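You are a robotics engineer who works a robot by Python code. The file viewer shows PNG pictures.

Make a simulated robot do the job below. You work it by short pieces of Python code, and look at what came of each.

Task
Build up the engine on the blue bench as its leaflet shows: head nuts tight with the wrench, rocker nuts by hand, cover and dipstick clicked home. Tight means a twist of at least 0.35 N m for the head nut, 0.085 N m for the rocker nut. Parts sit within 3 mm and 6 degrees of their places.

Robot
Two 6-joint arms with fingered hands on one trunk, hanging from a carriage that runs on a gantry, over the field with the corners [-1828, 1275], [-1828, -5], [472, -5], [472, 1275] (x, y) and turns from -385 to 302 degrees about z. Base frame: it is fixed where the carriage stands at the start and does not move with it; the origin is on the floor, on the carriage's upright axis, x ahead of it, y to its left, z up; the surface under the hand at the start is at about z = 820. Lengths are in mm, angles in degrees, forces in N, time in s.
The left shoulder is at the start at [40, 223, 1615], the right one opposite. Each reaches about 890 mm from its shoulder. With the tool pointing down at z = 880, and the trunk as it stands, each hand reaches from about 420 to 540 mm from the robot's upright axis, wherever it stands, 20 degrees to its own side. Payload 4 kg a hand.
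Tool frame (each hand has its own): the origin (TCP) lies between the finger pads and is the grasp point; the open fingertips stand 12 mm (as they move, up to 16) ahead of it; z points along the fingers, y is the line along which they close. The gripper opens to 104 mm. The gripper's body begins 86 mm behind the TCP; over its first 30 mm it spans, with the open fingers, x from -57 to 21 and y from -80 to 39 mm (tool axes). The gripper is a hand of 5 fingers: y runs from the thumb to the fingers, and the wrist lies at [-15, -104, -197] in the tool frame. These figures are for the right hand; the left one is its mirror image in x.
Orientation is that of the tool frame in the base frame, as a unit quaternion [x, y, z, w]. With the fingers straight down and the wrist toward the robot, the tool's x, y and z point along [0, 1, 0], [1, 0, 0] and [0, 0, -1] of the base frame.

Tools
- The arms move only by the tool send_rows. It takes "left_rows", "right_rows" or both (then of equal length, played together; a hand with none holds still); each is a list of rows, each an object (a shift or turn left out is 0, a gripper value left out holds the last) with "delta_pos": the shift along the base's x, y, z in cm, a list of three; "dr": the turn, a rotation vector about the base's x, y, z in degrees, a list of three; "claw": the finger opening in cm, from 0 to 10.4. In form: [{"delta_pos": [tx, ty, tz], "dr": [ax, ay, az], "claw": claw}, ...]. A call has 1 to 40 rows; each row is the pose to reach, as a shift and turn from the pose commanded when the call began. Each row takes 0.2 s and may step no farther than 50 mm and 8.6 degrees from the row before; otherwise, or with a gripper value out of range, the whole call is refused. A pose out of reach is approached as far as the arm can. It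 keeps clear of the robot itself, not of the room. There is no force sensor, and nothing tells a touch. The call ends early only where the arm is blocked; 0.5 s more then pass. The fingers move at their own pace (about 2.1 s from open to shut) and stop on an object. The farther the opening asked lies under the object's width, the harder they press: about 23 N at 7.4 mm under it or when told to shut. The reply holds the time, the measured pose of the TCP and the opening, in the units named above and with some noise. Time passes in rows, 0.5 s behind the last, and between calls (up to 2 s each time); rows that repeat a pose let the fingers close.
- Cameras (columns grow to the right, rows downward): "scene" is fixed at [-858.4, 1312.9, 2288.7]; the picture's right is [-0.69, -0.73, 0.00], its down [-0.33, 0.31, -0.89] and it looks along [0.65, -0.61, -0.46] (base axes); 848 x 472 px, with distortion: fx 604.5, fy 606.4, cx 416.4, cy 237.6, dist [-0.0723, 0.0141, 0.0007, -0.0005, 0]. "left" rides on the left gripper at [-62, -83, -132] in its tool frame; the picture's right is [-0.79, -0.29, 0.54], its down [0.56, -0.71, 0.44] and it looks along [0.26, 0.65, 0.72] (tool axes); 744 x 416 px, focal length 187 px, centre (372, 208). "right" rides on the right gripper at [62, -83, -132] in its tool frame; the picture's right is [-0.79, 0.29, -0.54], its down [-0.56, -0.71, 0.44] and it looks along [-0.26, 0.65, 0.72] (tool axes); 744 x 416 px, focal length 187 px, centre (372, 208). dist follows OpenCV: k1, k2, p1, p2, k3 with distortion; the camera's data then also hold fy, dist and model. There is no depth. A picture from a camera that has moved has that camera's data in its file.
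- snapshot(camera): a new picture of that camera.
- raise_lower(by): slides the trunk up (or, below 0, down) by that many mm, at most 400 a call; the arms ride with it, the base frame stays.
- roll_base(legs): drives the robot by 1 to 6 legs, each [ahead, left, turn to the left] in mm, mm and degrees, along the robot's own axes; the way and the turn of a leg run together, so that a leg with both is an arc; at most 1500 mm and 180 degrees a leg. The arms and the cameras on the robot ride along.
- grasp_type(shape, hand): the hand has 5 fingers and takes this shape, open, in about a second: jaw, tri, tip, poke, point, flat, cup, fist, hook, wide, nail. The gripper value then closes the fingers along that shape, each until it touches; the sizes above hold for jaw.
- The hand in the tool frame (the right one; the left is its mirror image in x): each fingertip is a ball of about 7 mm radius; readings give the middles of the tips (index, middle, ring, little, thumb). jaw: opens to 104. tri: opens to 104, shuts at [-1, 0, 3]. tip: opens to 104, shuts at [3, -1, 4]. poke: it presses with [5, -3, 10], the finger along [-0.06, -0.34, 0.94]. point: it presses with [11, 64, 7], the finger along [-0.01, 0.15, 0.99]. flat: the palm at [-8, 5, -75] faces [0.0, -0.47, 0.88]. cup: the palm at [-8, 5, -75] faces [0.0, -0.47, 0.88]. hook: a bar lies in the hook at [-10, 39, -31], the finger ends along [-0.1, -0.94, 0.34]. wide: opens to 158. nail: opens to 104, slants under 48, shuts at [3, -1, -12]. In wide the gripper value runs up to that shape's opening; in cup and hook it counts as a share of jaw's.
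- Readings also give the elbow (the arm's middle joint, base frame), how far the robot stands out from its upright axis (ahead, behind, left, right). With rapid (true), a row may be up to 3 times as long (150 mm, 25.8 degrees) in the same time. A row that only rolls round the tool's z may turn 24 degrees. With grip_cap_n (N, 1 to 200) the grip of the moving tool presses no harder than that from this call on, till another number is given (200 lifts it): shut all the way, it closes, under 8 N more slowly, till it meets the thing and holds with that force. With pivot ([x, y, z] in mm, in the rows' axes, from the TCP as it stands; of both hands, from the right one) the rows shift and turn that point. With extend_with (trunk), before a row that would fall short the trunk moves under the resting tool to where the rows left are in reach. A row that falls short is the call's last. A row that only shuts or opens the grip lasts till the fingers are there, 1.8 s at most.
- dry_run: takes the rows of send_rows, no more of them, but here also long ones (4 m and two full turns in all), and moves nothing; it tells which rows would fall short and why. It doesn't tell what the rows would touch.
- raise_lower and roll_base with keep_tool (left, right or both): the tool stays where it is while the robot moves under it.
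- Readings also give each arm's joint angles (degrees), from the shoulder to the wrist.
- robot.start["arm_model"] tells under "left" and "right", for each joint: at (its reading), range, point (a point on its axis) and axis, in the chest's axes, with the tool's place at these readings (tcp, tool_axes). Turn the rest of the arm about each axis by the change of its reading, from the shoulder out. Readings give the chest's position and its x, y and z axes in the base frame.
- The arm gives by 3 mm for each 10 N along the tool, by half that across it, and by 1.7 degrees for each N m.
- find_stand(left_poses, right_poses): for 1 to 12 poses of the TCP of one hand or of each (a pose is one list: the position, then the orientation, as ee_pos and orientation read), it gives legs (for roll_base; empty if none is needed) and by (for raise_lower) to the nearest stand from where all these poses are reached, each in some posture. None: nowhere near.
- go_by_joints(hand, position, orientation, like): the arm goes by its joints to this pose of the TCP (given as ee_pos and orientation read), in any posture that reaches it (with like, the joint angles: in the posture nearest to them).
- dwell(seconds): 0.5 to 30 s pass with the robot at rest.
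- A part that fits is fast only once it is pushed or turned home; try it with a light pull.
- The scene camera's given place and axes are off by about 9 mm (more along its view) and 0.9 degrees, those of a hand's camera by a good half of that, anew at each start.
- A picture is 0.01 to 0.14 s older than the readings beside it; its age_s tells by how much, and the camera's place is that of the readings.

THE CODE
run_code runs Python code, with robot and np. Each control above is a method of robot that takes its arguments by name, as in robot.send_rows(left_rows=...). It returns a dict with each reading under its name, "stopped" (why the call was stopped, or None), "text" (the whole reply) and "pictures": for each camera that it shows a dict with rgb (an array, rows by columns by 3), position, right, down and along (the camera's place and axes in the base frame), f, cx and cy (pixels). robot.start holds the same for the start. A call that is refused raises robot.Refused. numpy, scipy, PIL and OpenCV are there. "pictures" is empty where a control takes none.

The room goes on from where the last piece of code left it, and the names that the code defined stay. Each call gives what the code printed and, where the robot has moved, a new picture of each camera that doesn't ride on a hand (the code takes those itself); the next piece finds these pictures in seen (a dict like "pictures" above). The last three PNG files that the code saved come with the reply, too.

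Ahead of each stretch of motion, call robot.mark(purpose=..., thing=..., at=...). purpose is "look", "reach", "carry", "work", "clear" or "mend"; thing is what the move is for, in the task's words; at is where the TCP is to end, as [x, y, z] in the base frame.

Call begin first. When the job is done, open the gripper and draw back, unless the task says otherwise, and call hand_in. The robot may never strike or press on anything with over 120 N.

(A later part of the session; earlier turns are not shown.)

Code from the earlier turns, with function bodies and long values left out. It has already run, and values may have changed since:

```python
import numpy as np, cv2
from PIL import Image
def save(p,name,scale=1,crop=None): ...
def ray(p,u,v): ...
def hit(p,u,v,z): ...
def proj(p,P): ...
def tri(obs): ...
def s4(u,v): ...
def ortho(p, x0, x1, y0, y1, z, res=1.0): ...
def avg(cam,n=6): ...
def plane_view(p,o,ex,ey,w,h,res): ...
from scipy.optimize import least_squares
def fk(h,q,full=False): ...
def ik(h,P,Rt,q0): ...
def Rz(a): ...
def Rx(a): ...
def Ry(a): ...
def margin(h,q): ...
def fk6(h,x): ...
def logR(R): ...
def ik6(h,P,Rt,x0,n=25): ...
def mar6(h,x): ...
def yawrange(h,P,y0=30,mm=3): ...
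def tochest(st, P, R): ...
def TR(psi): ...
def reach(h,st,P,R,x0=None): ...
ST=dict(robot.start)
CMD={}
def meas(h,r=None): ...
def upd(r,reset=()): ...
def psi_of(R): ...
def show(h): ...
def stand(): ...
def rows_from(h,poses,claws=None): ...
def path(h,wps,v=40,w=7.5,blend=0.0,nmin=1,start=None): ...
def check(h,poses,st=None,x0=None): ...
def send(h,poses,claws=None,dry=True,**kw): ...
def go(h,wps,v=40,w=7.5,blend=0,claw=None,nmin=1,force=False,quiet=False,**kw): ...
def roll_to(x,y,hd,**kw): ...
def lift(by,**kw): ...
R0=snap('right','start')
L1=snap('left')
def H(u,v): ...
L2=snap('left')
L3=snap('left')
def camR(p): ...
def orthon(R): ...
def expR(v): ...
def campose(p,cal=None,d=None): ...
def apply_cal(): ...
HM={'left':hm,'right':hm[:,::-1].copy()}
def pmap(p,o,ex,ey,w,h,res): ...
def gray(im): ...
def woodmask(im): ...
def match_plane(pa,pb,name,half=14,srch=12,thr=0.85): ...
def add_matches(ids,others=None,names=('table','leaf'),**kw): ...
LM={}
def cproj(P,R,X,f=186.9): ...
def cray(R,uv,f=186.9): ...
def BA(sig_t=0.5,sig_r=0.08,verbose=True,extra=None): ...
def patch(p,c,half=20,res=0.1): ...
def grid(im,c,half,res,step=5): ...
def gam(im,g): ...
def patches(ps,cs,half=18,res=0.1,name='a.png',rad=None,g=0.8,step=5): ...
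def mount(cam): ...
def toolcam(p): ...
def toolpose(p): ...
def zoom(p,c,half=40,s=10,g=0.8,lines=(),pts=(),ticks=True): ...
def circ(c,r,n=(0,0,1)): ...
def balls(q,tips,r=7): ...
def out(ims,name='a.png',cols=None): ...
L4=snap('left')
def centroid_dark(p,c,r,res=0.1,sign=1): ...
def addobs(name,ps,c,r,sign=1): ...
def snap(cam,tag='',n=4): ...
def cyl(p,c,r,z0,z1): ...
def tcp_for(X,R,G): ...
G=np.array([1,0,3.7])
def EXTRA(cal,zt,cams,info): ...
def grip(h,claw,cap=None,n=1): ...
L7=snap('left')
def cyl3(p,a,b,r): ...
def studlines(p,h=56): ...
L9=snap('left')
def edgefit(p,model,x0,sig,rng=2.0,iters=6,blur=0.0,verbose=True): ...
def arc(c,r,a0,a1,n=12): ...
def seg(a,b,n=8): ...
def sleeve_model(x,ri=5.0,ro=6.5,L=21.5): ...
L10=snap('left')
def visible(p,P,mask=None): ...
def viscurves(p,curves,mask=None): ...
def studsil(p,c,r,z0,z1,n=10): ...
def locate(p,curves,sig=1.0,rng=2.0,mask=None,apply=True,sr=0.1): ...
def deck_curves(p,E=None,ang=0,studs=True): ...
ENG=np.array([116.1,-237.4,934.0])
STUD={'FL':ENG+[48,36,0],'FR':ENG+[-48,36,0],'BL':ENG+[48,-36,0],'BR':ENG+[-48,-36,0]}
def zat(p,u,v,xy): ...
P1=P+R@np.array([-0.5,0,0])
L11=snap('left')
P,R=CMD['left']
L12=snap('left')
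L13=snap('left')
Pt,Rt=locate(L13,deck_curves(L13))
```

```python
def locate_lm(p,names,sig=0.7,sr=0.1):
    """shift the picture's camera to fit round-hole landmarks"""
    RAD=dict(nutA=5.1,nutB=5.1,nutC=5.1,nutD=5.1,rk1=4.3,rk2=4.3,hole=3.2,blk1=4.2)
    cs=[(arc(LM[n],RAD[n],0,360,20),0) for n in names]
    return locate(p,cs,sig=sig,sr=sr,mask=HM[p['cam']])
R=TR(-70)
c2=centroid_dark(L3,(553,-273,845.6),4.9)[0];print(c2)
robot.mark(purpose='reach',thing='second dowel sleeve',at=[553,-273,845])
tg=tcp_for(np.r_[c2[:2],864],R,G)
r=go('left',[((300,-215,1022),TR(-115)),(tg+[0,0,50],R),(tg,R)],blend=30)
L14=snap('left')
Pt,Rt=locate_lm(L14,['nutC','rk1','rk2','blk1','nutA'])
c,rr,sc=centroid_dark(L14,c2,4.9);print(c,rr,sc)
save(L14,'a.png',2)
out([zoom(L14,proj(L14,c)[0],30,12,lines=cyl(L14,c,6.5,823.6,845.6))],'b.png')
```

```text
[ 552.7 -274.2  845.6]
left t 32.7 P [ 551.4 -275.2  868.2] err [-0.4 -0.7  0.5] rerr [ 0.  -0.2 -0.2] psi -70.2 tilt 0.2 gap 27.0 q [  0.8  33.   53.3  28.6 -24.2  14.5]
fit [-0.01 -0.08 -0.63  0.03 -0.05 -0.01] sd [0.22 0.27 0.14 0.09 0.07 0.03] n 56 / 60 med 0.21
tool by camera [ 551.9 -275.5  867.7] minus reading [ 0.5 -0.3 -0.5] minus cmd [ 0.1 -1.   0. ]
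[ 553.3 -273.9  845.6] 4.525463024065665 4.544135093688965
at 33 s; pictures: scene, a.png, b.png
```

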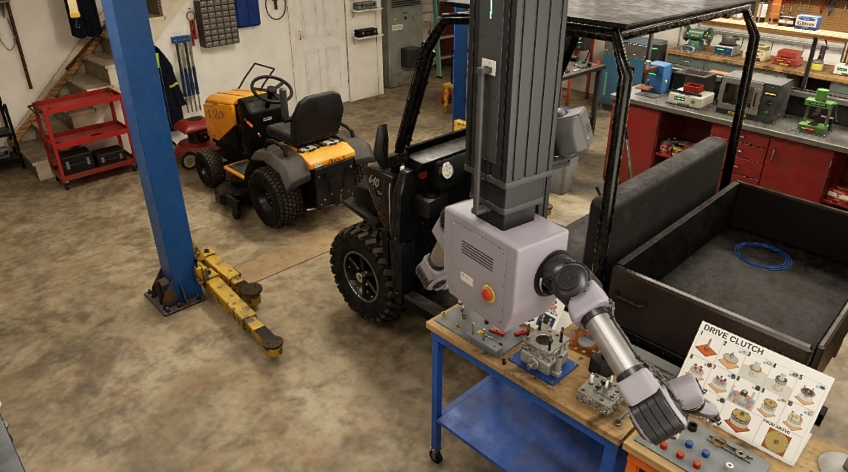

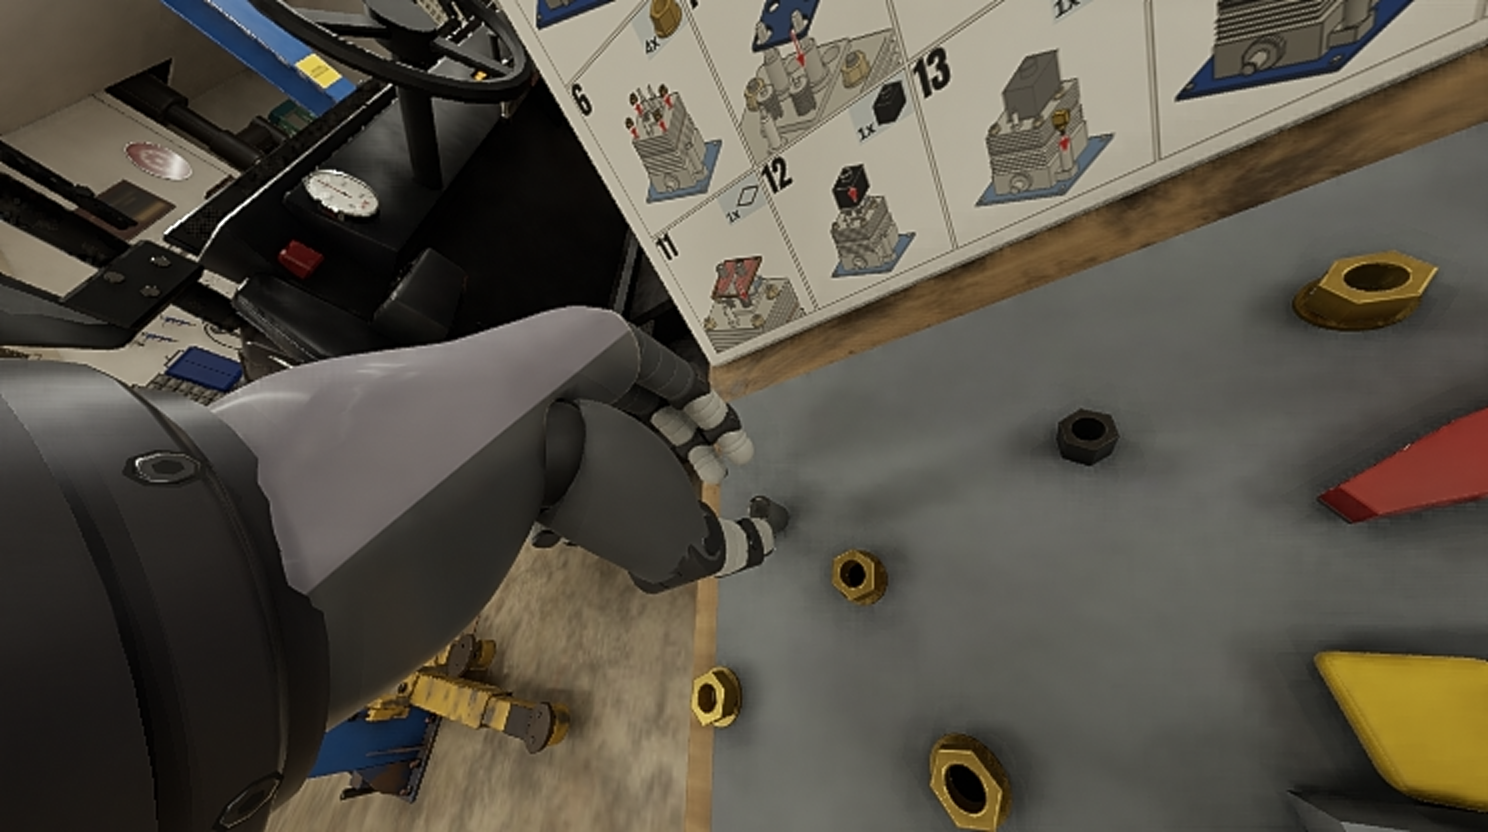

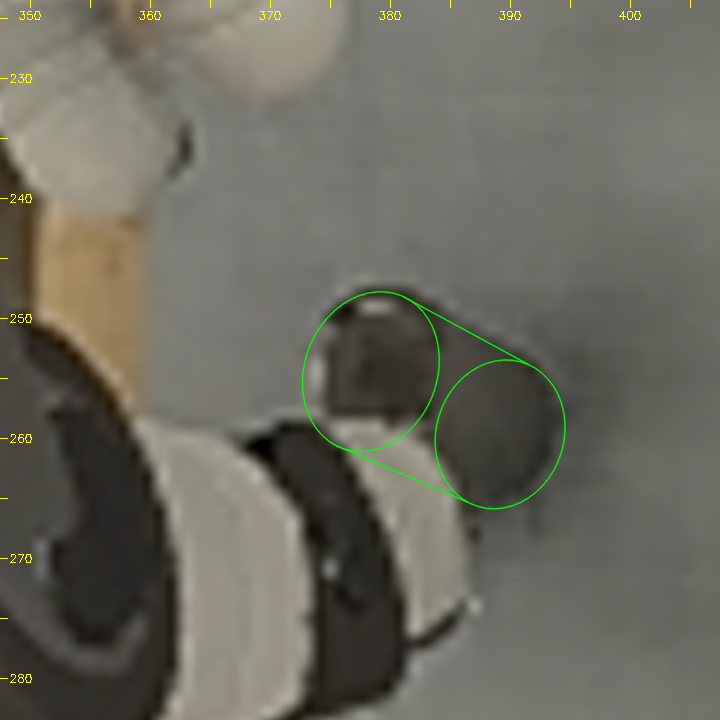

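```python
G=np.array([2.2,1.2,3.7])
R=TR(-70)
r=go('left',[(tcp_for((553.2,-273.8,840.5),R,G),R)],v=15)
r=grip('left',0,12)
L15=snap('left')
x=edgefit(toolcam(L15),sleeve_model,[2.5,1.5,-0.8,0,0],[2,2,0.05,1,1],rng=2)
if 5<ST['left_finger_gap']<12:
    robot.mark(purpose='carry',thing='second dowel sleeve',at=[68,-273,947])
    P=CMD['left'][0];R2_=TR(-155)
    tgt=tcp_for(STUD['BR']+[0,0,61+6],R2_,(3,2,21))
    r=go('left',[(P+[0,0,50],R),((300,-250,1040),TR(-120)),(tgt+[40,5,18],TR(-150)),(tgt,R2_)],blend=25)
    L16=snap('left')
    x=edgefit(toolcam(L16),sleeve_model,x,[2,2,0.05,1,1],rng=2)
    Pt,Rt=locate(L16,deck_curves(L16));print('stud in tool',Rt.T@(STUD['BR']+[0,0,61]-Pt))
    out([zoom(toolcam(L15),(372,250),20,12),zoom(toolcam(L16),(372,250),20,12,lines=[c for c,_ in sleeve_model(x)]),zoom(L16,(385,255),30,8,lines=cyl(L16,STUD['BR'],4.5,934,995))],'b.png')
    save(L16,'a.png',2)
```

```text
left t 34.0 P [ 549.9 -274.9  843.8] err [-0.8 -1.5 -0.4] rerr [ 0.  -0.2 -0.3] psi -70.3 tilt 0.2 gap 27.0 q [  5.7  31.   44.1  32.7 -20.3   6.4]
gap 4.8 tips [[-5.9, 8.4, 4.3], [9.6, 11.3, 4.3], [0.6, -13.4, 2.7]] t 35.3
fit [ 3.51  0.16 -0.8   0.37  0.51] sd [0.15 0.17 0.05 0.39 0.68] n 22 / 25 med 0.14
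at 35 s; pictures: scene
```

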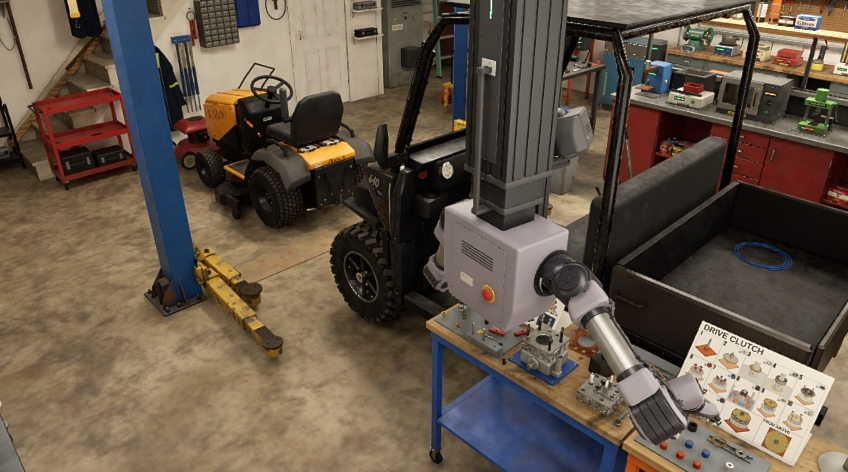

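```python
out([zoom(toolcam(L15),(368,248),24,15,lines=[c for c,_ in sleeve_model(x)]),zoom(toolcam(L7),(368,248),24,15)],'b.png')
print(ST['left_fingertips'])
```

```text
[[-5.9, 8.4, 4.3], [9.6, 11.3, 4.3], [26.2, -7.2, -56.1], [42.2, -9.1, -62.3], [0.6, -13.4, 2.7]]
at 35 s; pictures: b.png
```

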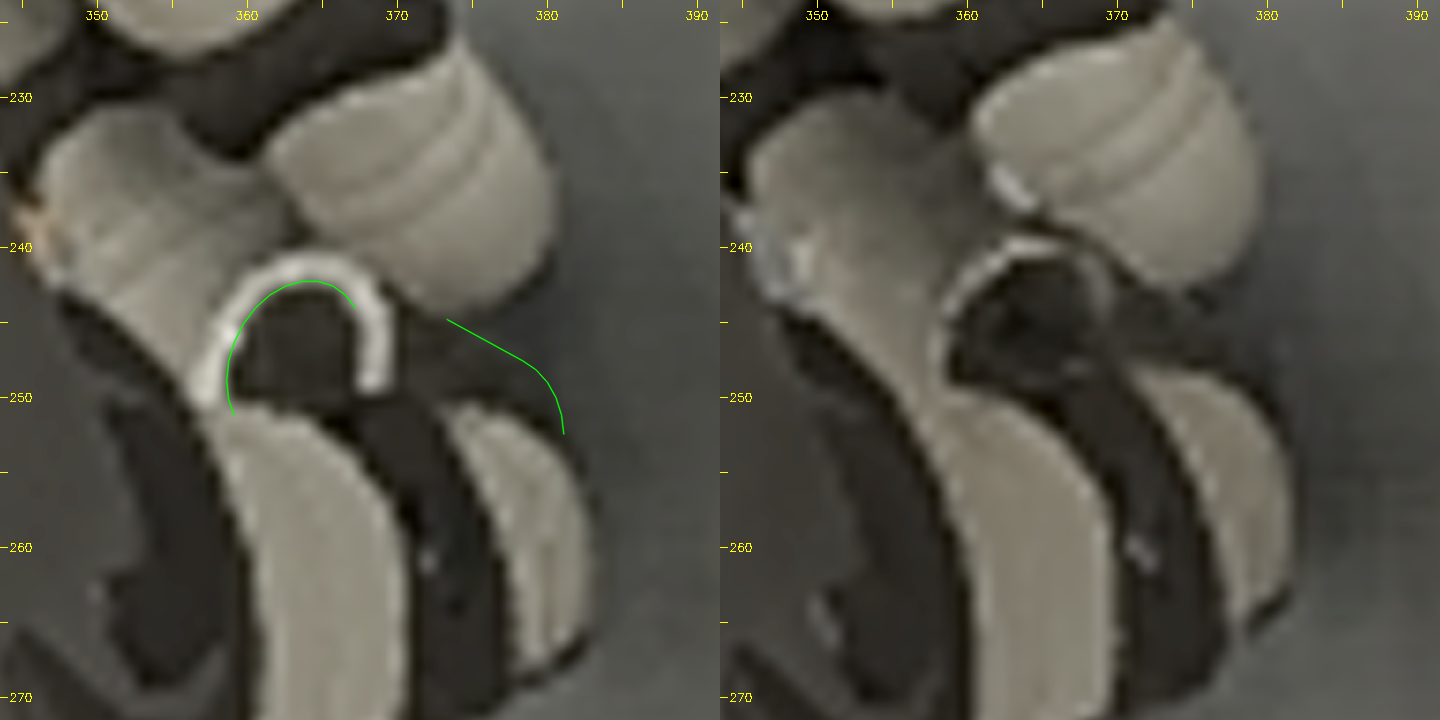

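```python
robot.mark(purpose='carry',thing='second dowel sleeve',at=[68,-273,947])
P=CMD['left'][0];R2_=TR(-155)
tgt=tcp_for(STUD['BR']+[0,0,61+6],R2_,(3,1,21))
r=go('left',[(P+[0,0,50],R),((300,-250,1040),TR(-120)),(tgt+[40,5,18],TR(-150)),(tgt,R2_)],blend=25)
L16=snap('left');print(ST['left_fingertips'])
x=edgefit(toolcam(L16),sleeve_model,[3,0.5,-1.8,0,0],[2,2,0.05,1,1],rng=2)
Pt,Rt=locate(L16,deck_curves(L16));print('stud in tool',Rt.T@(STUD['BR']+[0,0,61]-Pt))
out([zoom(toolcam(L16),(372,250),20,18,lines=[c for c,_ in sleeve_model(x)]),zoom(L16,(385,255),30,12,lines=cyl(L16,STUD['BR'],4.5,934,995))],'b.png')
save(L16,'a.png',2)
```

```text
left t 39.0 P [  66.4 -268.8 1022.3] err [-1.3  1.5  0.3] rerr [-0.3  0.  -0.3] psi -155.3 tilt 0.3 gap 6.1 q [  5.   -8.  103.8  22.4 -87.5 -53.9]
[[-6.0, 6.8, 2.4], [9.6, 11.3, 4.3], [27.1, -4.5, -66.3], [42.6, -6.9, -70.7], [-0.6, -11.3, 2.9]]
fit [ 4.1   0.78 -1.8   0.54 -1.92] sd [0.16 0.16 0.05 0.26 0.48] n 22 / 25 med 0.1
fit [ 0.75  1.31 -0.39 -0.11 -0.02 -0.04] sd [0.34 0.29 0.25 0.08 0.08 0.06] n 235 / 246 med 0.29
tool by camera [  66.4 -269.7 1021.6] minus reading [ 0.  -0.9 -0.7] minus cmd [-1.3  0.6 -0.4]
stud in tool [ 4.   0.1 26.6]
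at 39 s; pictures: scene, b.png, a.png
```

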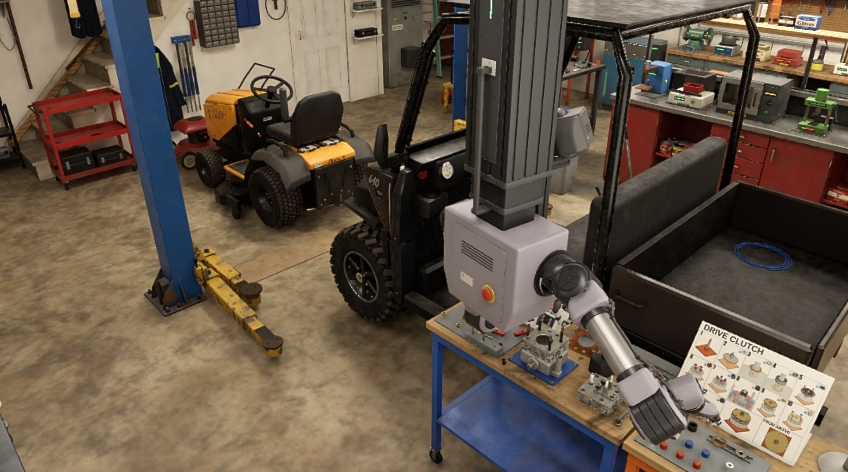

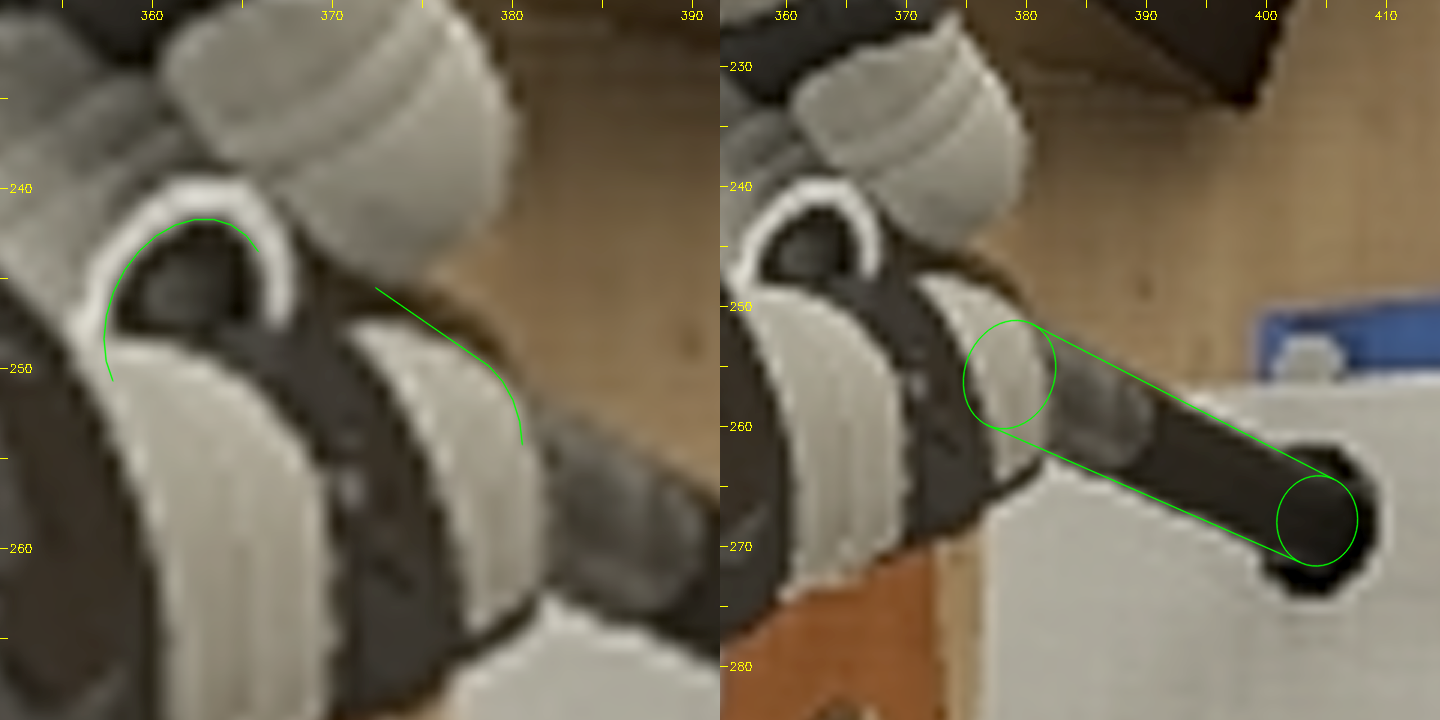

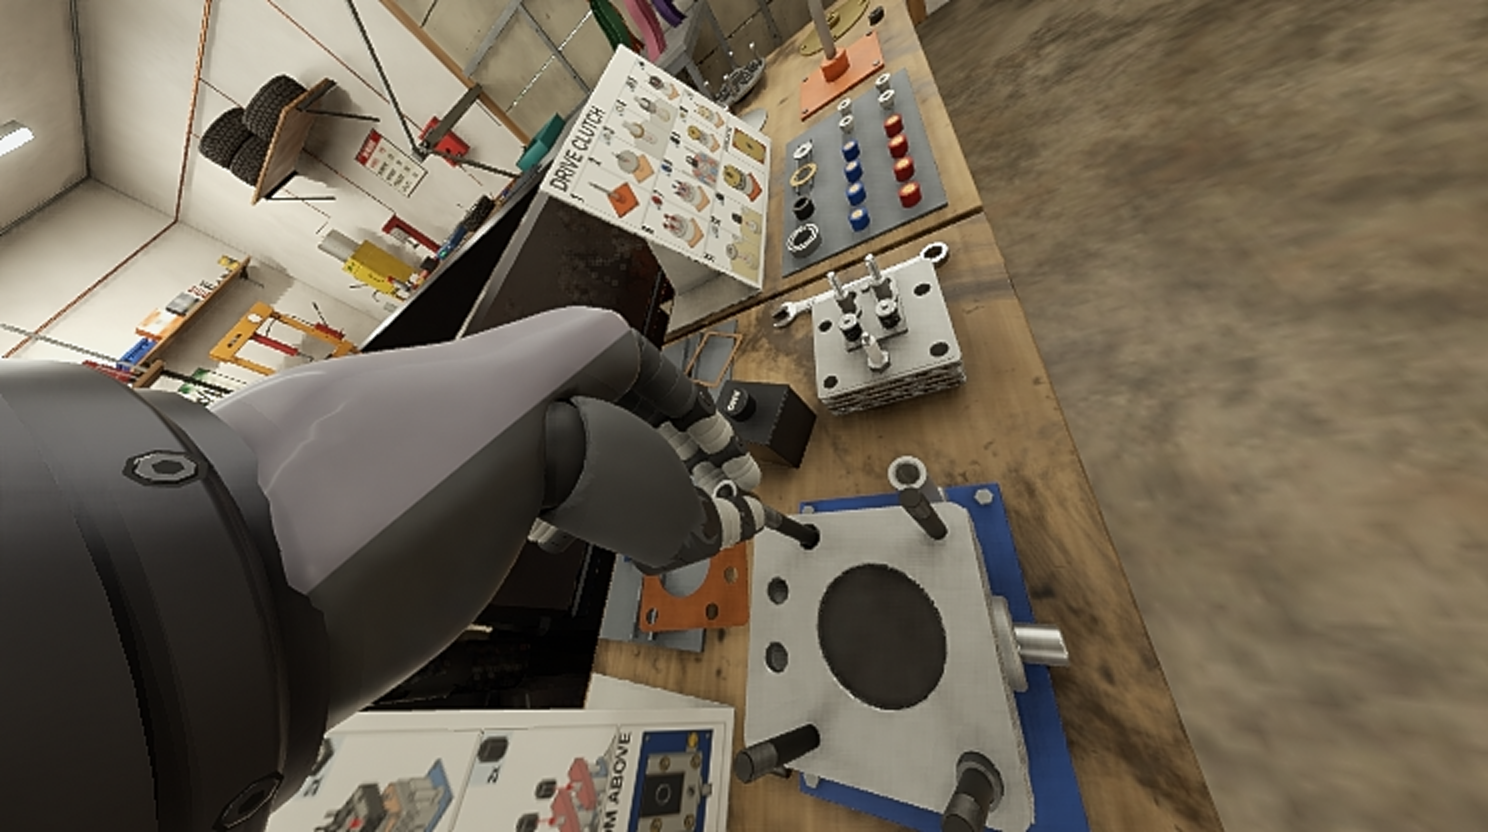

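```python
P,R=CMD['left']
P1=P+R@np.array([0,-0.7,0])
r=go('left',[(P1+[0,0,-2],R),(P1+[0,0,-15],R)],v=4)
L17=snap('left');print(ST['left_fingertips'])
def top_model(x,ri=5.0): return [(arc([x[0],x[1],x[2]],ri,-10,170,14),0)]
x1=edgefit(toolcam(L17),top_model,x[:3],[2,2,0.05],rng=1.5)
Pt,Rt=locate(L17,deck_curves(L17));print('stud in tool',Rt.T@(STUD['BR']+[0,0,61]-Pt))
out([zoom(p,(378,252),24,15) for p in (L16,L17)],'a.png')
```

```text
left t 40.2 P [  67.2 -270.9 1007. ] err [-1.2 -0.9  0. ] rerr [-0.3  0.  -0.3] psi -155.3 tilt 0.3 gap 6.1 q [  4.8  -7.4 101.5  23.  -85.  -54.7]
[[-6.0, 6.8, 2.4], [9.6, 11.3, 4.3], [27.1, -4.5, -66.3], [42.6, -6.9, -70.7], [-0.6, -11.3, 2.9]]
fit [ 4.19  0.82 -1.8 ] sd [0.17 0.17 0.05] n 12 / 14 med 0.13
fit [ 1.36  1.03  0.33 -0.14 -0.01 -0.03] sd [0.33 0.27 0.25 0.08 0.08 0.06] n 208 / 228 med 0.3
tool by camera [  67.5 -270.1 1006.9] minus reading [ 0.3  0.8 -0.1] minus cmd [-0.9 -0.1 -0.1]
stud in tool [ 3.2  0.9 11.9]
at 40 s; pictures: scene, a.png
```

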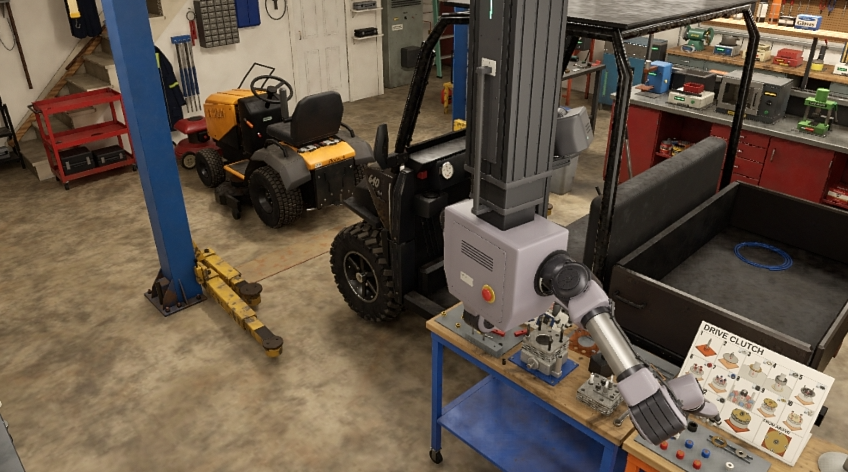

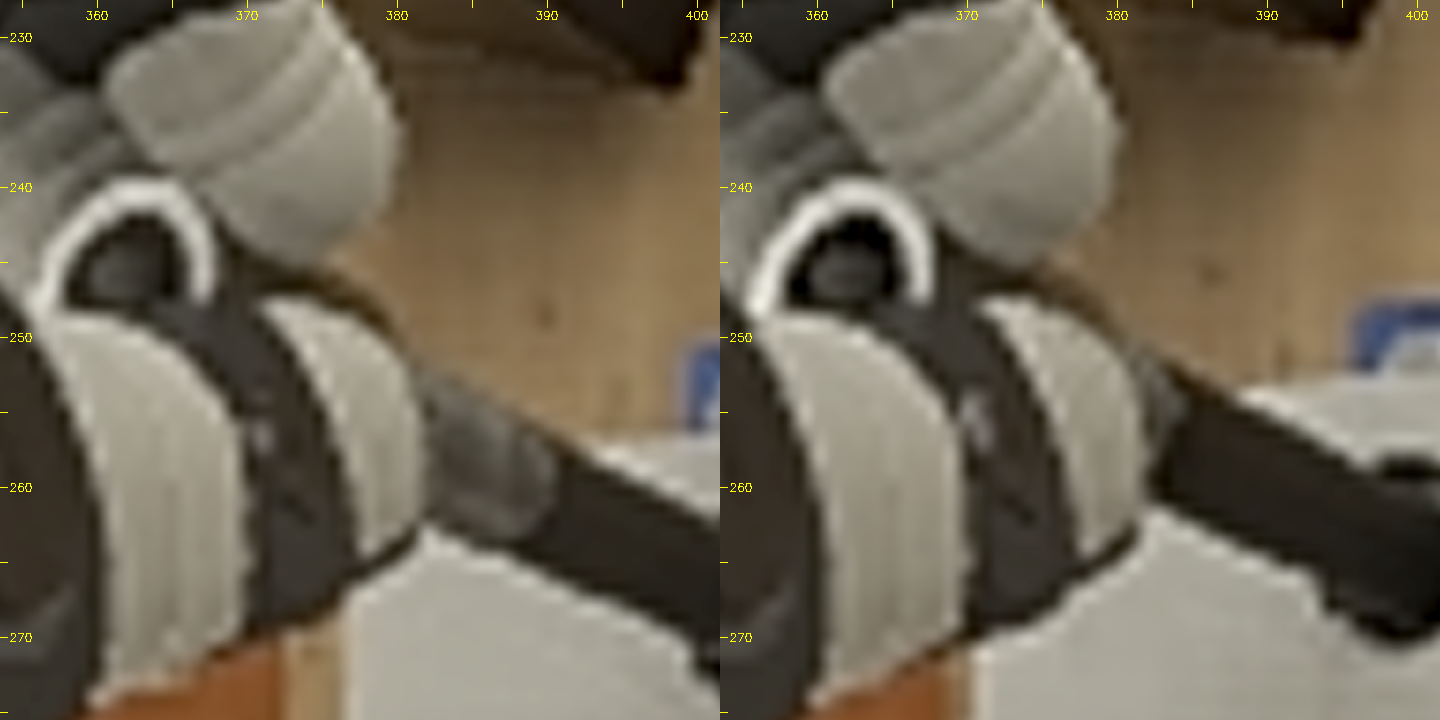

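```python
P,R=CMD['left']
r=go('left',[(np.r_[P[:2],947.5],R)],v=10)
robot.mark(purpose='clear',thing='second dowel sleeve',at=[68,-270,1022])
r=grip('left',27)
L18=snap('left')
r=go('left',[(np.r_[P[:2],1022],R)],v=30)
L19=snap('left')
Pt,Rt=locate(L18,deck_curves(L18));Pt,Rt=locate(L19,deck_curves(L19))
out([zoom(p,proj(p,STUD['BR']+[0,0,6])[0],20,14,lines=cyl(p,STUD['BR'],6.5,934,946)) for p in (L18,L19)],'a.png')
T1=np.array([214,-139,835.]);T2=np.array([208,-351,826.5])
out([zoom(p,proj(p,T1)[0],14,12,g=0.55) for p in (R0,L2,L9,L11)]+[zoom(p,proj(p,T2)[0],14,12,g=0.55) for p in (R0,L2,L9,L13)]+[zoom(L4,proj(L4,T2)[0],21,8,g=0.55)],'b.png',cols=4)
Image.fromarray(np.hstack([plane_view(p,np.array([440,-398.4-0.58*215,1045.]),[-1,0,0],[0,0.502,-0.865],100,90,0.14) for p in (L4,L2)])).save('c.png')
```

```text
left t 42.3 P [  67.3 -269.7  947.7] err [-1.1  0.3  0.2] rerr [-0.3  0.  -0.1] psi -155.1 tilt 0.3 gap 5.5 q [  4.5  -6.2  91.1  25.  -75.2 -59. ]
gap 28.8 tips [[-7.3, 20.9, 3.7], [10.4, 21.1, 3.7], [0.0, -20.6, 3.1]] t 43.9
left t 45.1 P [  66.3 -269.  1024. ] err [-2.1  1.   2. ] rerr [-0.3  0.  -0.1] psi -155.1 tilt 0.3 gap 28.8 q [  4.9  -7.7 104.2  22.6 -87.6 -53.7]
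fit [ 1.54  0.89  0.42 -0.06 -0.01  0.06] sd [0.26 0.19 0.2  0.08 0.08 0.07] n 141 / 160 med 0.3
tool by camera [  67.9 -269.9  947.6] minus reading [ 0.3 -0.1  0. ] minus cmd [-0.5  0.   0.1]
fit [ 1.39 -0.01 -0.58 -0.15 -0.07 -0.09] sd [0.34 0.28 0.23 0.08 0.08 0.06] n 234 / 247 med 0.29
tool by camera [  67.9 -269.4 1021.9] minus reading [ 1.6 -0.4 -2.1] minus cmd [-0.5  0.6 -0.1]
at 45 s; pictures: scene, a.png, b.png, c.png
```

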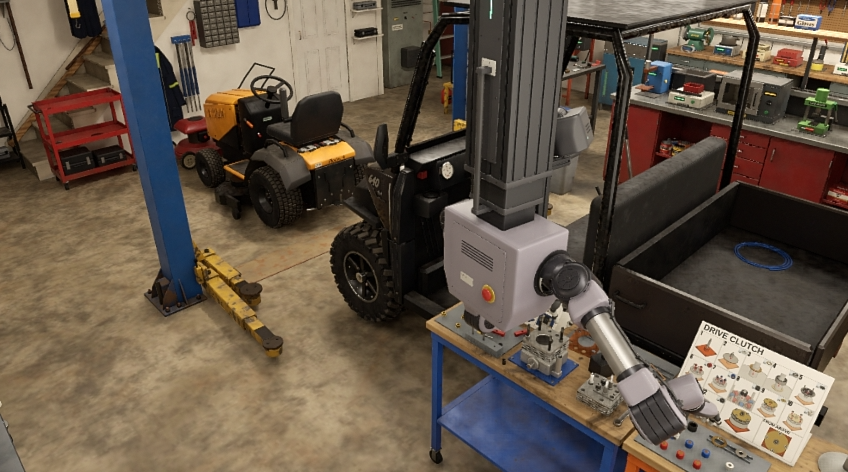

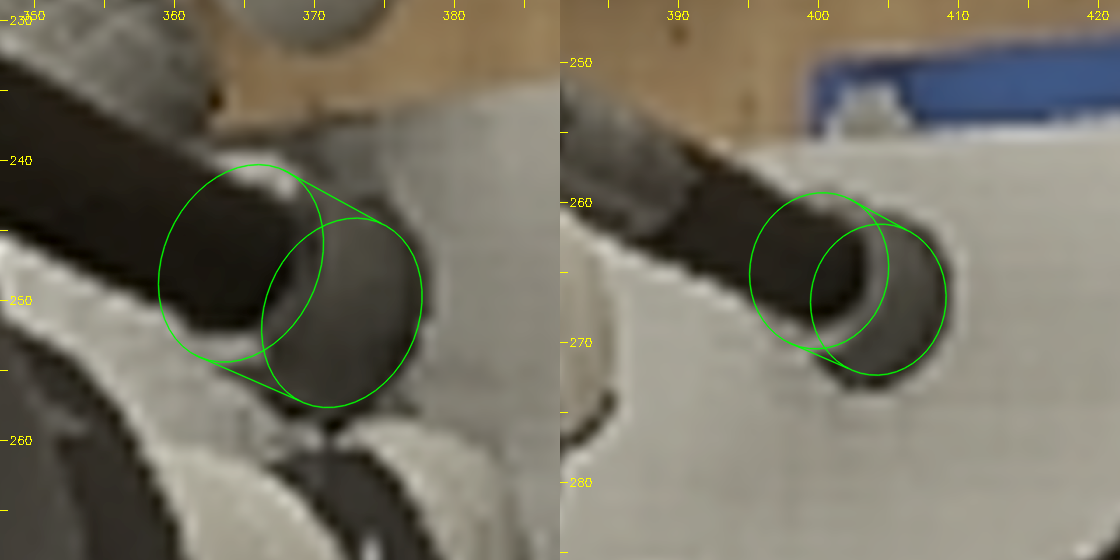

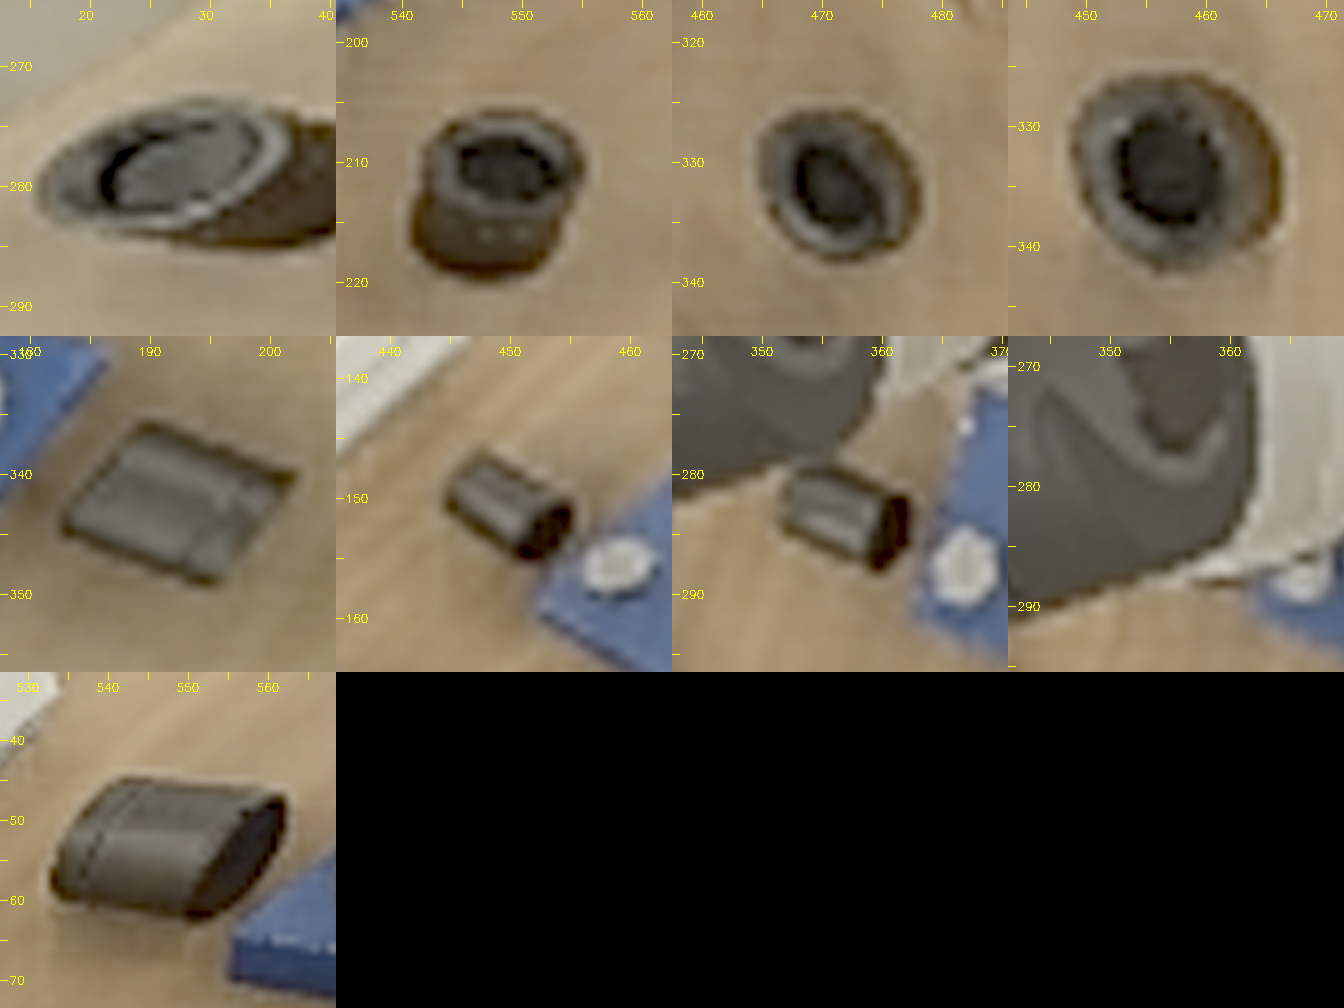

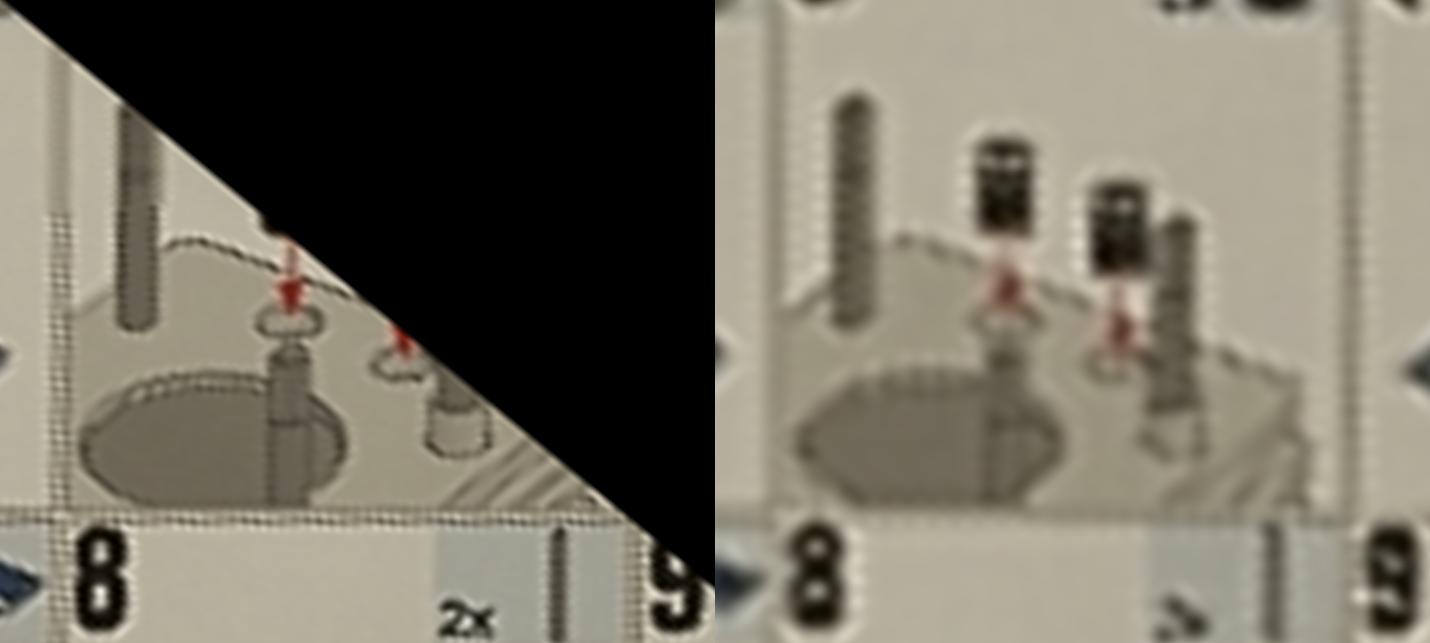

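```python
def multifit(ps,model,x0,sig,rng=2.0,iters=6,verbose=True):
    """edge fit over several pictures; model(x,p)->list of (points,sign)"""
    x0=np.array(x0,float);x=x0.copy();sig=np.array(sig,float)
    for it in range(iters):
        D=[]
        for p in ps:
            g=p['rgb'].astype(np.float32);UV=[];N=[];SG=[]
            for P,sg in model(x,p):
                uv=proj(p,P);t=np.gradient(uv,axis=0);t/=np.linalg.norm(t,axis=1)[:,None]+1e-9
                UV.append(uv);N.append(np.stack([t[:,1],-t[:,0]],1));SG+=[sg]*len(uv)
            UV=np.vstack(UV);N=np.vstack(N);SG=np.array(SG)
            rr=rng*(1 if it<2 else 0.6);s=np.arange(-rr-0.5,rr+0.51,0.1)
            Q=(UV[:,None]+s[None,:,None]*N[:,None]).astype(np.float32)
            prof=cv2.remap(g,Q[...,0],Q[...,1],cv2.INTER_CUBIC);d=prof[:,10:]-prof[:,:-10];ss=s[5:-5]
            mag=np.where(SG[:,None]==0,np.linalg.norm(d,axis=2),SG[:,None]*d.sum(2)/1.73)
            k=mag.argmax(1);m=mag.max(1);ok=(k>0)&(k<len(ss)-1)&(m>6)
            ok&=(UV[:,0]>3)&(UV[:,0]<740)&(UV[:,1]>3)&(UV[:,1]<412)
            if p.get('mask') is not None: ok[ok]=p['mask'][UV[ok,1].astype(int),UV[ok,0].astype(int)]>0
            D.append((UV+ss[k][:,None]*N,N,np.minimum(m,40)/40*ok))
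        def f(y,raw=False):
            E=[]
            for p,(T,N,wt) in zip(ps,D):
                e=((np.vstack([proj(p,P) for P,_ in model(y,p)])-T)*N).sum(1)
                if raw: E.append(np.median(np.abs(e[wt>0])) if (wt>0).any() else -1);continue
                e=e/0.35*np.sqrt(wt);E.append(np.sign(e)*np.sqrt(np.log1p(e*e)))
            return E if raw else np.r_[np.concatenate(E),(y-x0)/sig]
        sol=least_squares(f,x,x_scale=sig);x=sol.x
    if verbose:
        with np.printoptions(precision=2): print('fit',x,'sd',np.sqrt(np.diag(np.linalg.inv(sol.jac.T@sol.jac))),'med',np.array(f(x,True)))
    return x
def cylsil(p,a,b,r,n=8,ends=(1,1)):
    """silhouette of a cylinder from a to b"""
    a=np.array(a,float);b=np.array(b,float);ax=(b-a)/np.linalg.norm(b-a);v=(a+b)/2-p['position']
    s=np.cross(ax,v);s/=np.linalg.norm(s);f=np.cross(s,ax)   # f: away from the camera
    cs=[(seg(a+r*s,b+r*s,n),0),(seg(a-r*s,b-r*s,n),0)]
    t=np.linspace(0.1,np.pi-0.1,n+2)[:,None];sg=1 if ax@v>0 else -1
    if ends[0]: cs.append((a+r*(np.cos(t)*s+sg*np.sin(t)*f),0))
    if ends[1]: cs.append((b+r*(np.cos(t)*s-sg*np.sin(t)*f),0))
    return cs
m1=lambda x,p: cylsil(p,[x[0],x[1],x[2]],[x[0],x[1],820],x[3])
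ps=[L1,L2,L9,L11,L13]
x=multifit(ps,m1,[214,-139,839,6.5],[3,3,3,1]);T1=x.copy()
ims=[zoom(p,proj(p,[x[0],x[1],830])[0],14,10,g=0.6,lines=[c for c,_ in m1(x,p)]) for p in ps]
def m2(x,p):
    d=np.array([np.cos(np.radians(x[2])),np.sin(np.radians(x[2])),0]);c=np.array([x[0],x[1],820+x[4]])
    return cylsil(p,c-d*x[3]/2,c+d*x[3]/2,x[4])
ps=[R0,L1,L2,L4,L9]
x=multifit(ps,m2,[208,-351,90,20,6.5],[3,3,10,3,1]);T2=x.copy()
ims+=[zoom(p,proj(p,[x[0],x[1],826])[0],20,7,g=0.6,lines=[c for c,_ in m2(x,p)]) for p in ps]
out(ims,'a.png',cols=5)
for p in (L16,L19):
    for sx in(1,-1): print(centroid_dark(p,ENG+[17*sx,-57.5,0],7.1))
```

```text
fit [ 215.24 -139.18  841.69    6.82] sd [0.06 0.06 0.41 0.05] med [0.2  0.11 0.21 0.42 0.15]
fit [ 208.36 -351.44   88.74   20.31    6.66] sd [0.07 0.1  0.56 0.2  0.05] med [0.2  0.1  0.1  0.24 0.11]
(array([ 133. , -294.5,  934. ]), np.float64(7.21367070895199), np.float64(9.737357139587402))
(array([  99. , -294.7,  934. ]), np.float64(7.252992555706782), np.float64(8.810246467590332))
(array([ 132.9, -294.4,  934. ]), np.float64(7.185519671921902), np.float64(9.311840057373047))
(array([  98.9, -294.6,  934. ]), np.float64(7.300087711475594), np.float64(8.84930419921875))
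at 45 s; pictures: a.png
```

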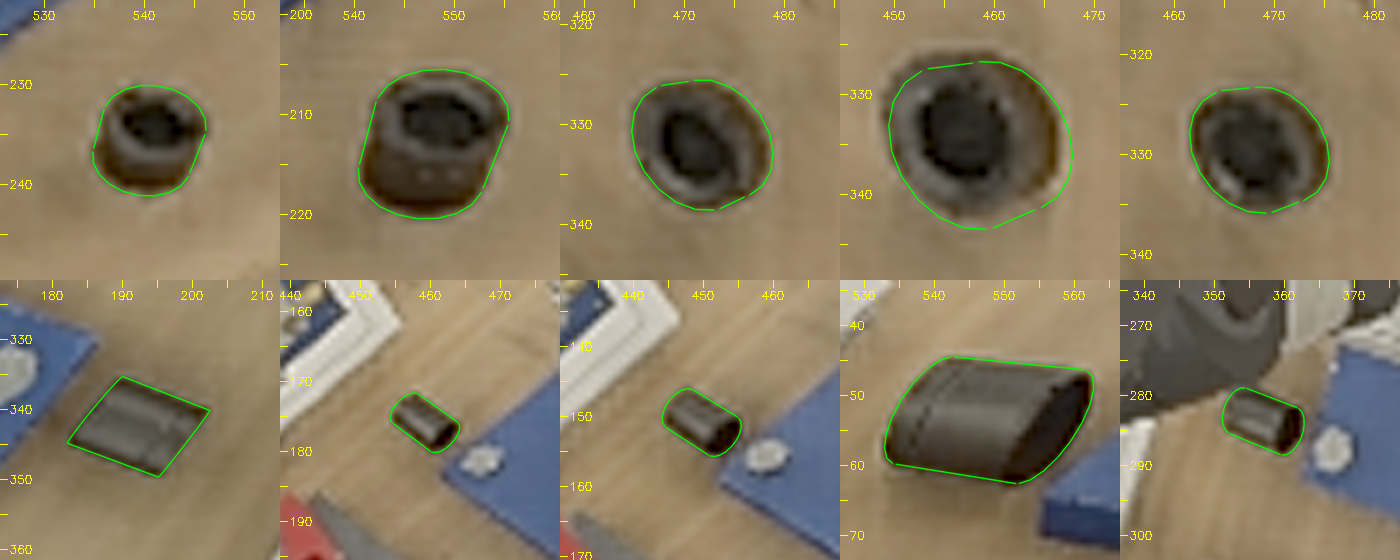

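```python
HOLE={'L':np.array([133.0,-294.5,934]),'R':np.array([99.0,-294.6,934])}
G=np.array([2.5,1.0,3.7]);R=TR(-75)
robot.mark(purpose='reach',thing='tappet',at=[215,-139,839])
tg=tcp_for([215.2,-139.2,858],R,G)
r=go('left',[((150,-190,1030),TR(-120)),(tg+[5,15,120],TR(-85)),(tg,R)],blend=25)
L20=snap('left')
c,rr,sc=centroid_dark(L20,[215.2,-139.2,841],4.3);print(c,rr,sc)
x=multifit([L20],m1,[215.2,-139.2,841,6.7],[3,3,.3,.1])
save(L20,'a.png',2)
out([zoom(L20,proj(L20,c)[0],30,12,lines=[c for c,_ in m1(x,L20)])],'b.png');print(toolpose(L20)[0])
```

```text
left t 48.3 P [ 212.5 -139.   861.7] err [-0.  -0.1  0. ] rerr [ 0.1  0.2 -0.4] psi -75.4 tilt 0.3 gap 28.8 q [-24.7  -6.3  89.7 -32.  -33.2  41.2]
[ 215.3 -138.8  841. ] 4.584371049705026 6.567581653594971
fit [ 215.75 -140.34  840.91    6.6 ] sd [0.16 0.13 0.26 0.07] med [0.15]
[ 213.7 -140.   861.6]
at 48 s; pictures: scene, a.png, b.png
```

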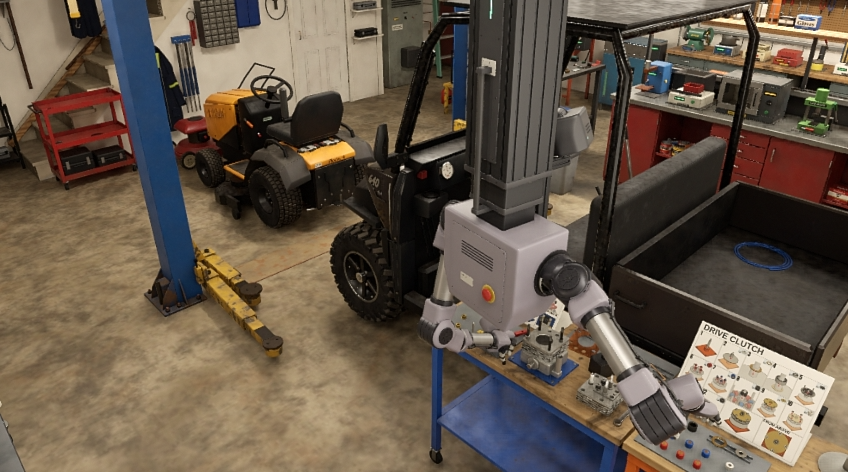

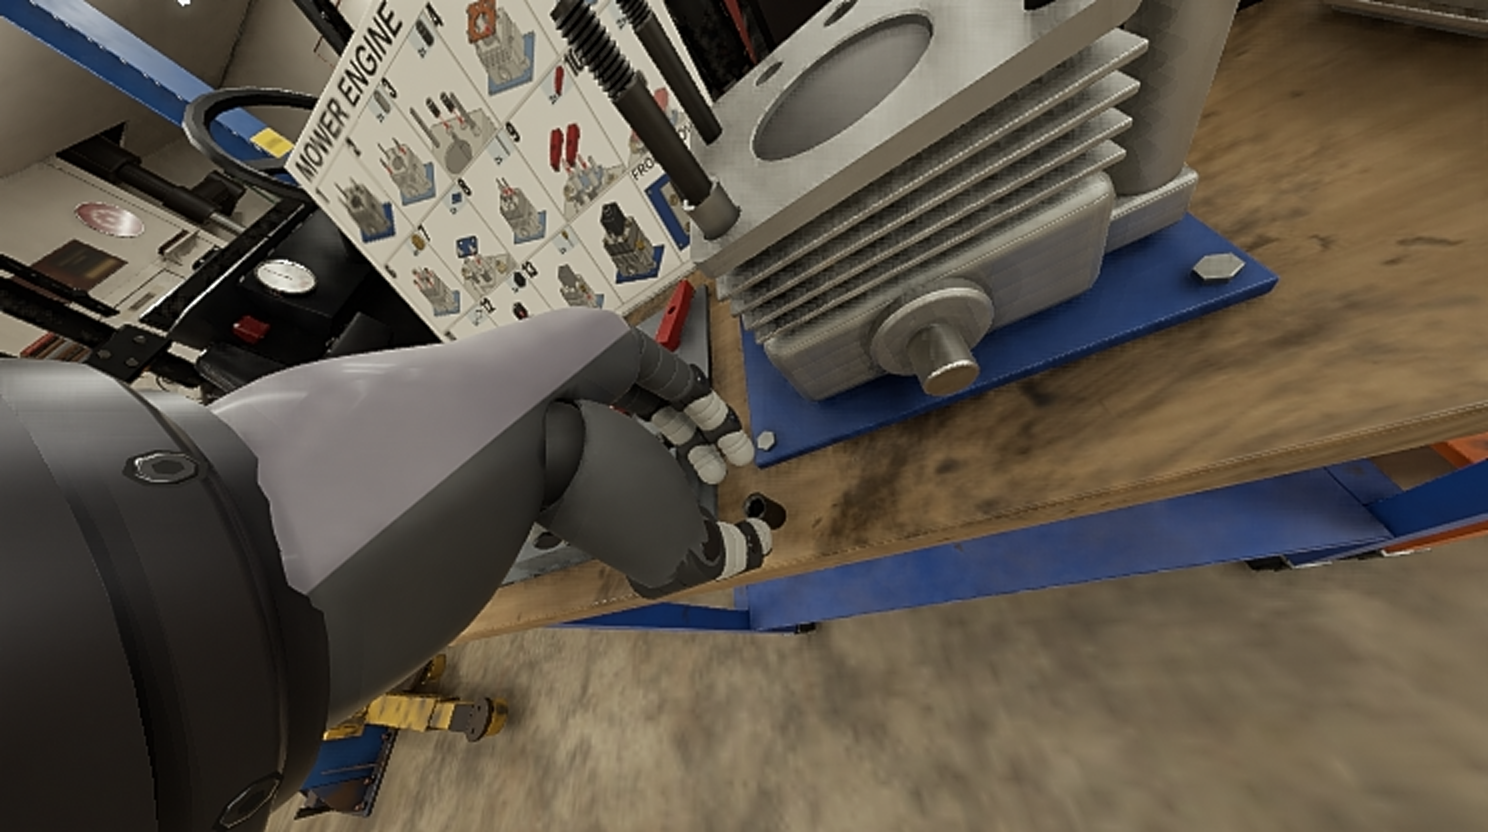

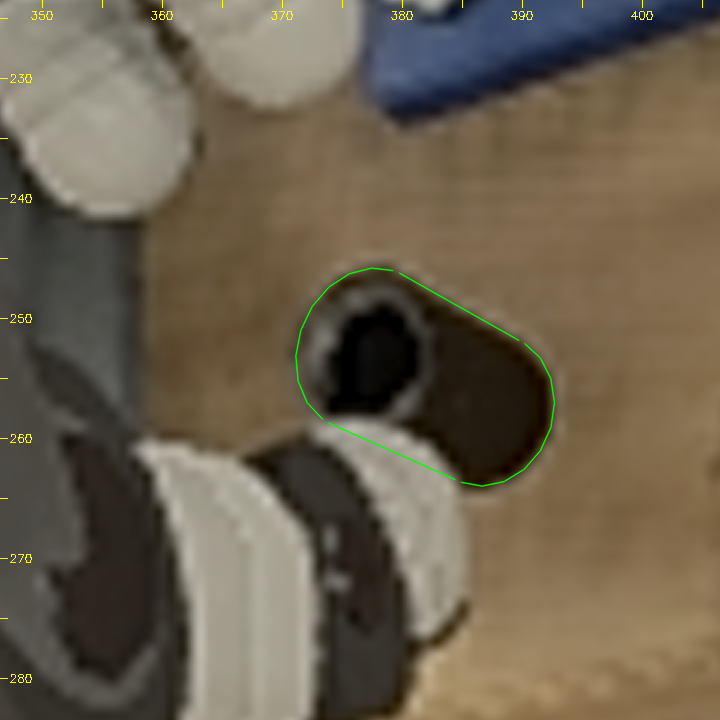

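```python
P,R=CMD['left']
r=go('left',[(np.r_[P[0]-0.4,P[1],839.3],R)],v=15)
r=grip('left',0,12)
L21=snap('left');print(toolpose(L21)[0])
tips=np.array(ST['left_fingertips'])
if 18<tips[0,1]-tips[4,1]<27:
    robot.mark(purpose='carry',thing='tappet',at=[99,-294,947])
    P=CMD['left'][0];R2_=TR(-135)
    tgt=tcp_for(HOLE['R']+[0,0,7],R2_,(3,1,19.5))
    r=go('left',[(P+[0,0,120],R),(P+[-15,-15,190],TR(-95)),(np.r_[tgt[:2],1030],R2_),(tgt+[0,0,40],R2_),(tgt,R2_)],blend=15)
    L22=snap('left');print(ST['left_fingertips'])
    Pt,Rt=locate(L22,deck_curves(L22));print('hole in tool',Rt.T@(HOLE['R']-Pt))
    out([zoom(toolcam(L21),(372,250),20,18,g=0.6),zoom(toolcam(L22),(372,250),20,18,g=0.6)],'b.png')
    save(L22,'a.png',2)
```

```text
left t 49.4 P [ 211.9 -138.5  839.5] err [-0.2  0.4  0.2] rerr [0.1 0.1 0.2] psi -74.8 tilt 0.2 gap 28.8 q [-23.   -5.7  83.3 -36.4 -29.5  47.4]
gap 7.0 tips [[-5.6, 5.3, 3.5], [10.7, 9.1, 4.5], [-0.2, -13.0, 1.7]] t 50.9
[ 211.9 -139.8  839.4]
left t 54.1 P [  98.6 -291.8  960.8] err [ 1.  -0.   0.3] rerr [ 0.1 -0.  -0. ] psi -135.0 tilt 0.1 gap 2.6 q [  2.6  -5.2  94.3  17.5 -67.5 -39.8]
[[-5.9, 1.9, 3.2], [9.8, 7.0, 4.1], [27.0, -4.1, -65.6], [42.9, -7.0, -71.4], [-0.4, -8.8, 2.6]]
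fit [ 1.15 -0.11  0.92 -0.09 -0.04 -0.06] sd [0.26 0.2  0.18 0.08 0.08 0.06] n 165 / 195 med 0.28
tool by camera [  98.  -292.5  959.9] minus reading [-0.6 -0.7 -0.9] minus cmd [ 0.4 -0.7 -0.6]
hole in tool [ 2.2  0.9 25.9]
at 54 s; pictures: scene, b.png, a.png
```

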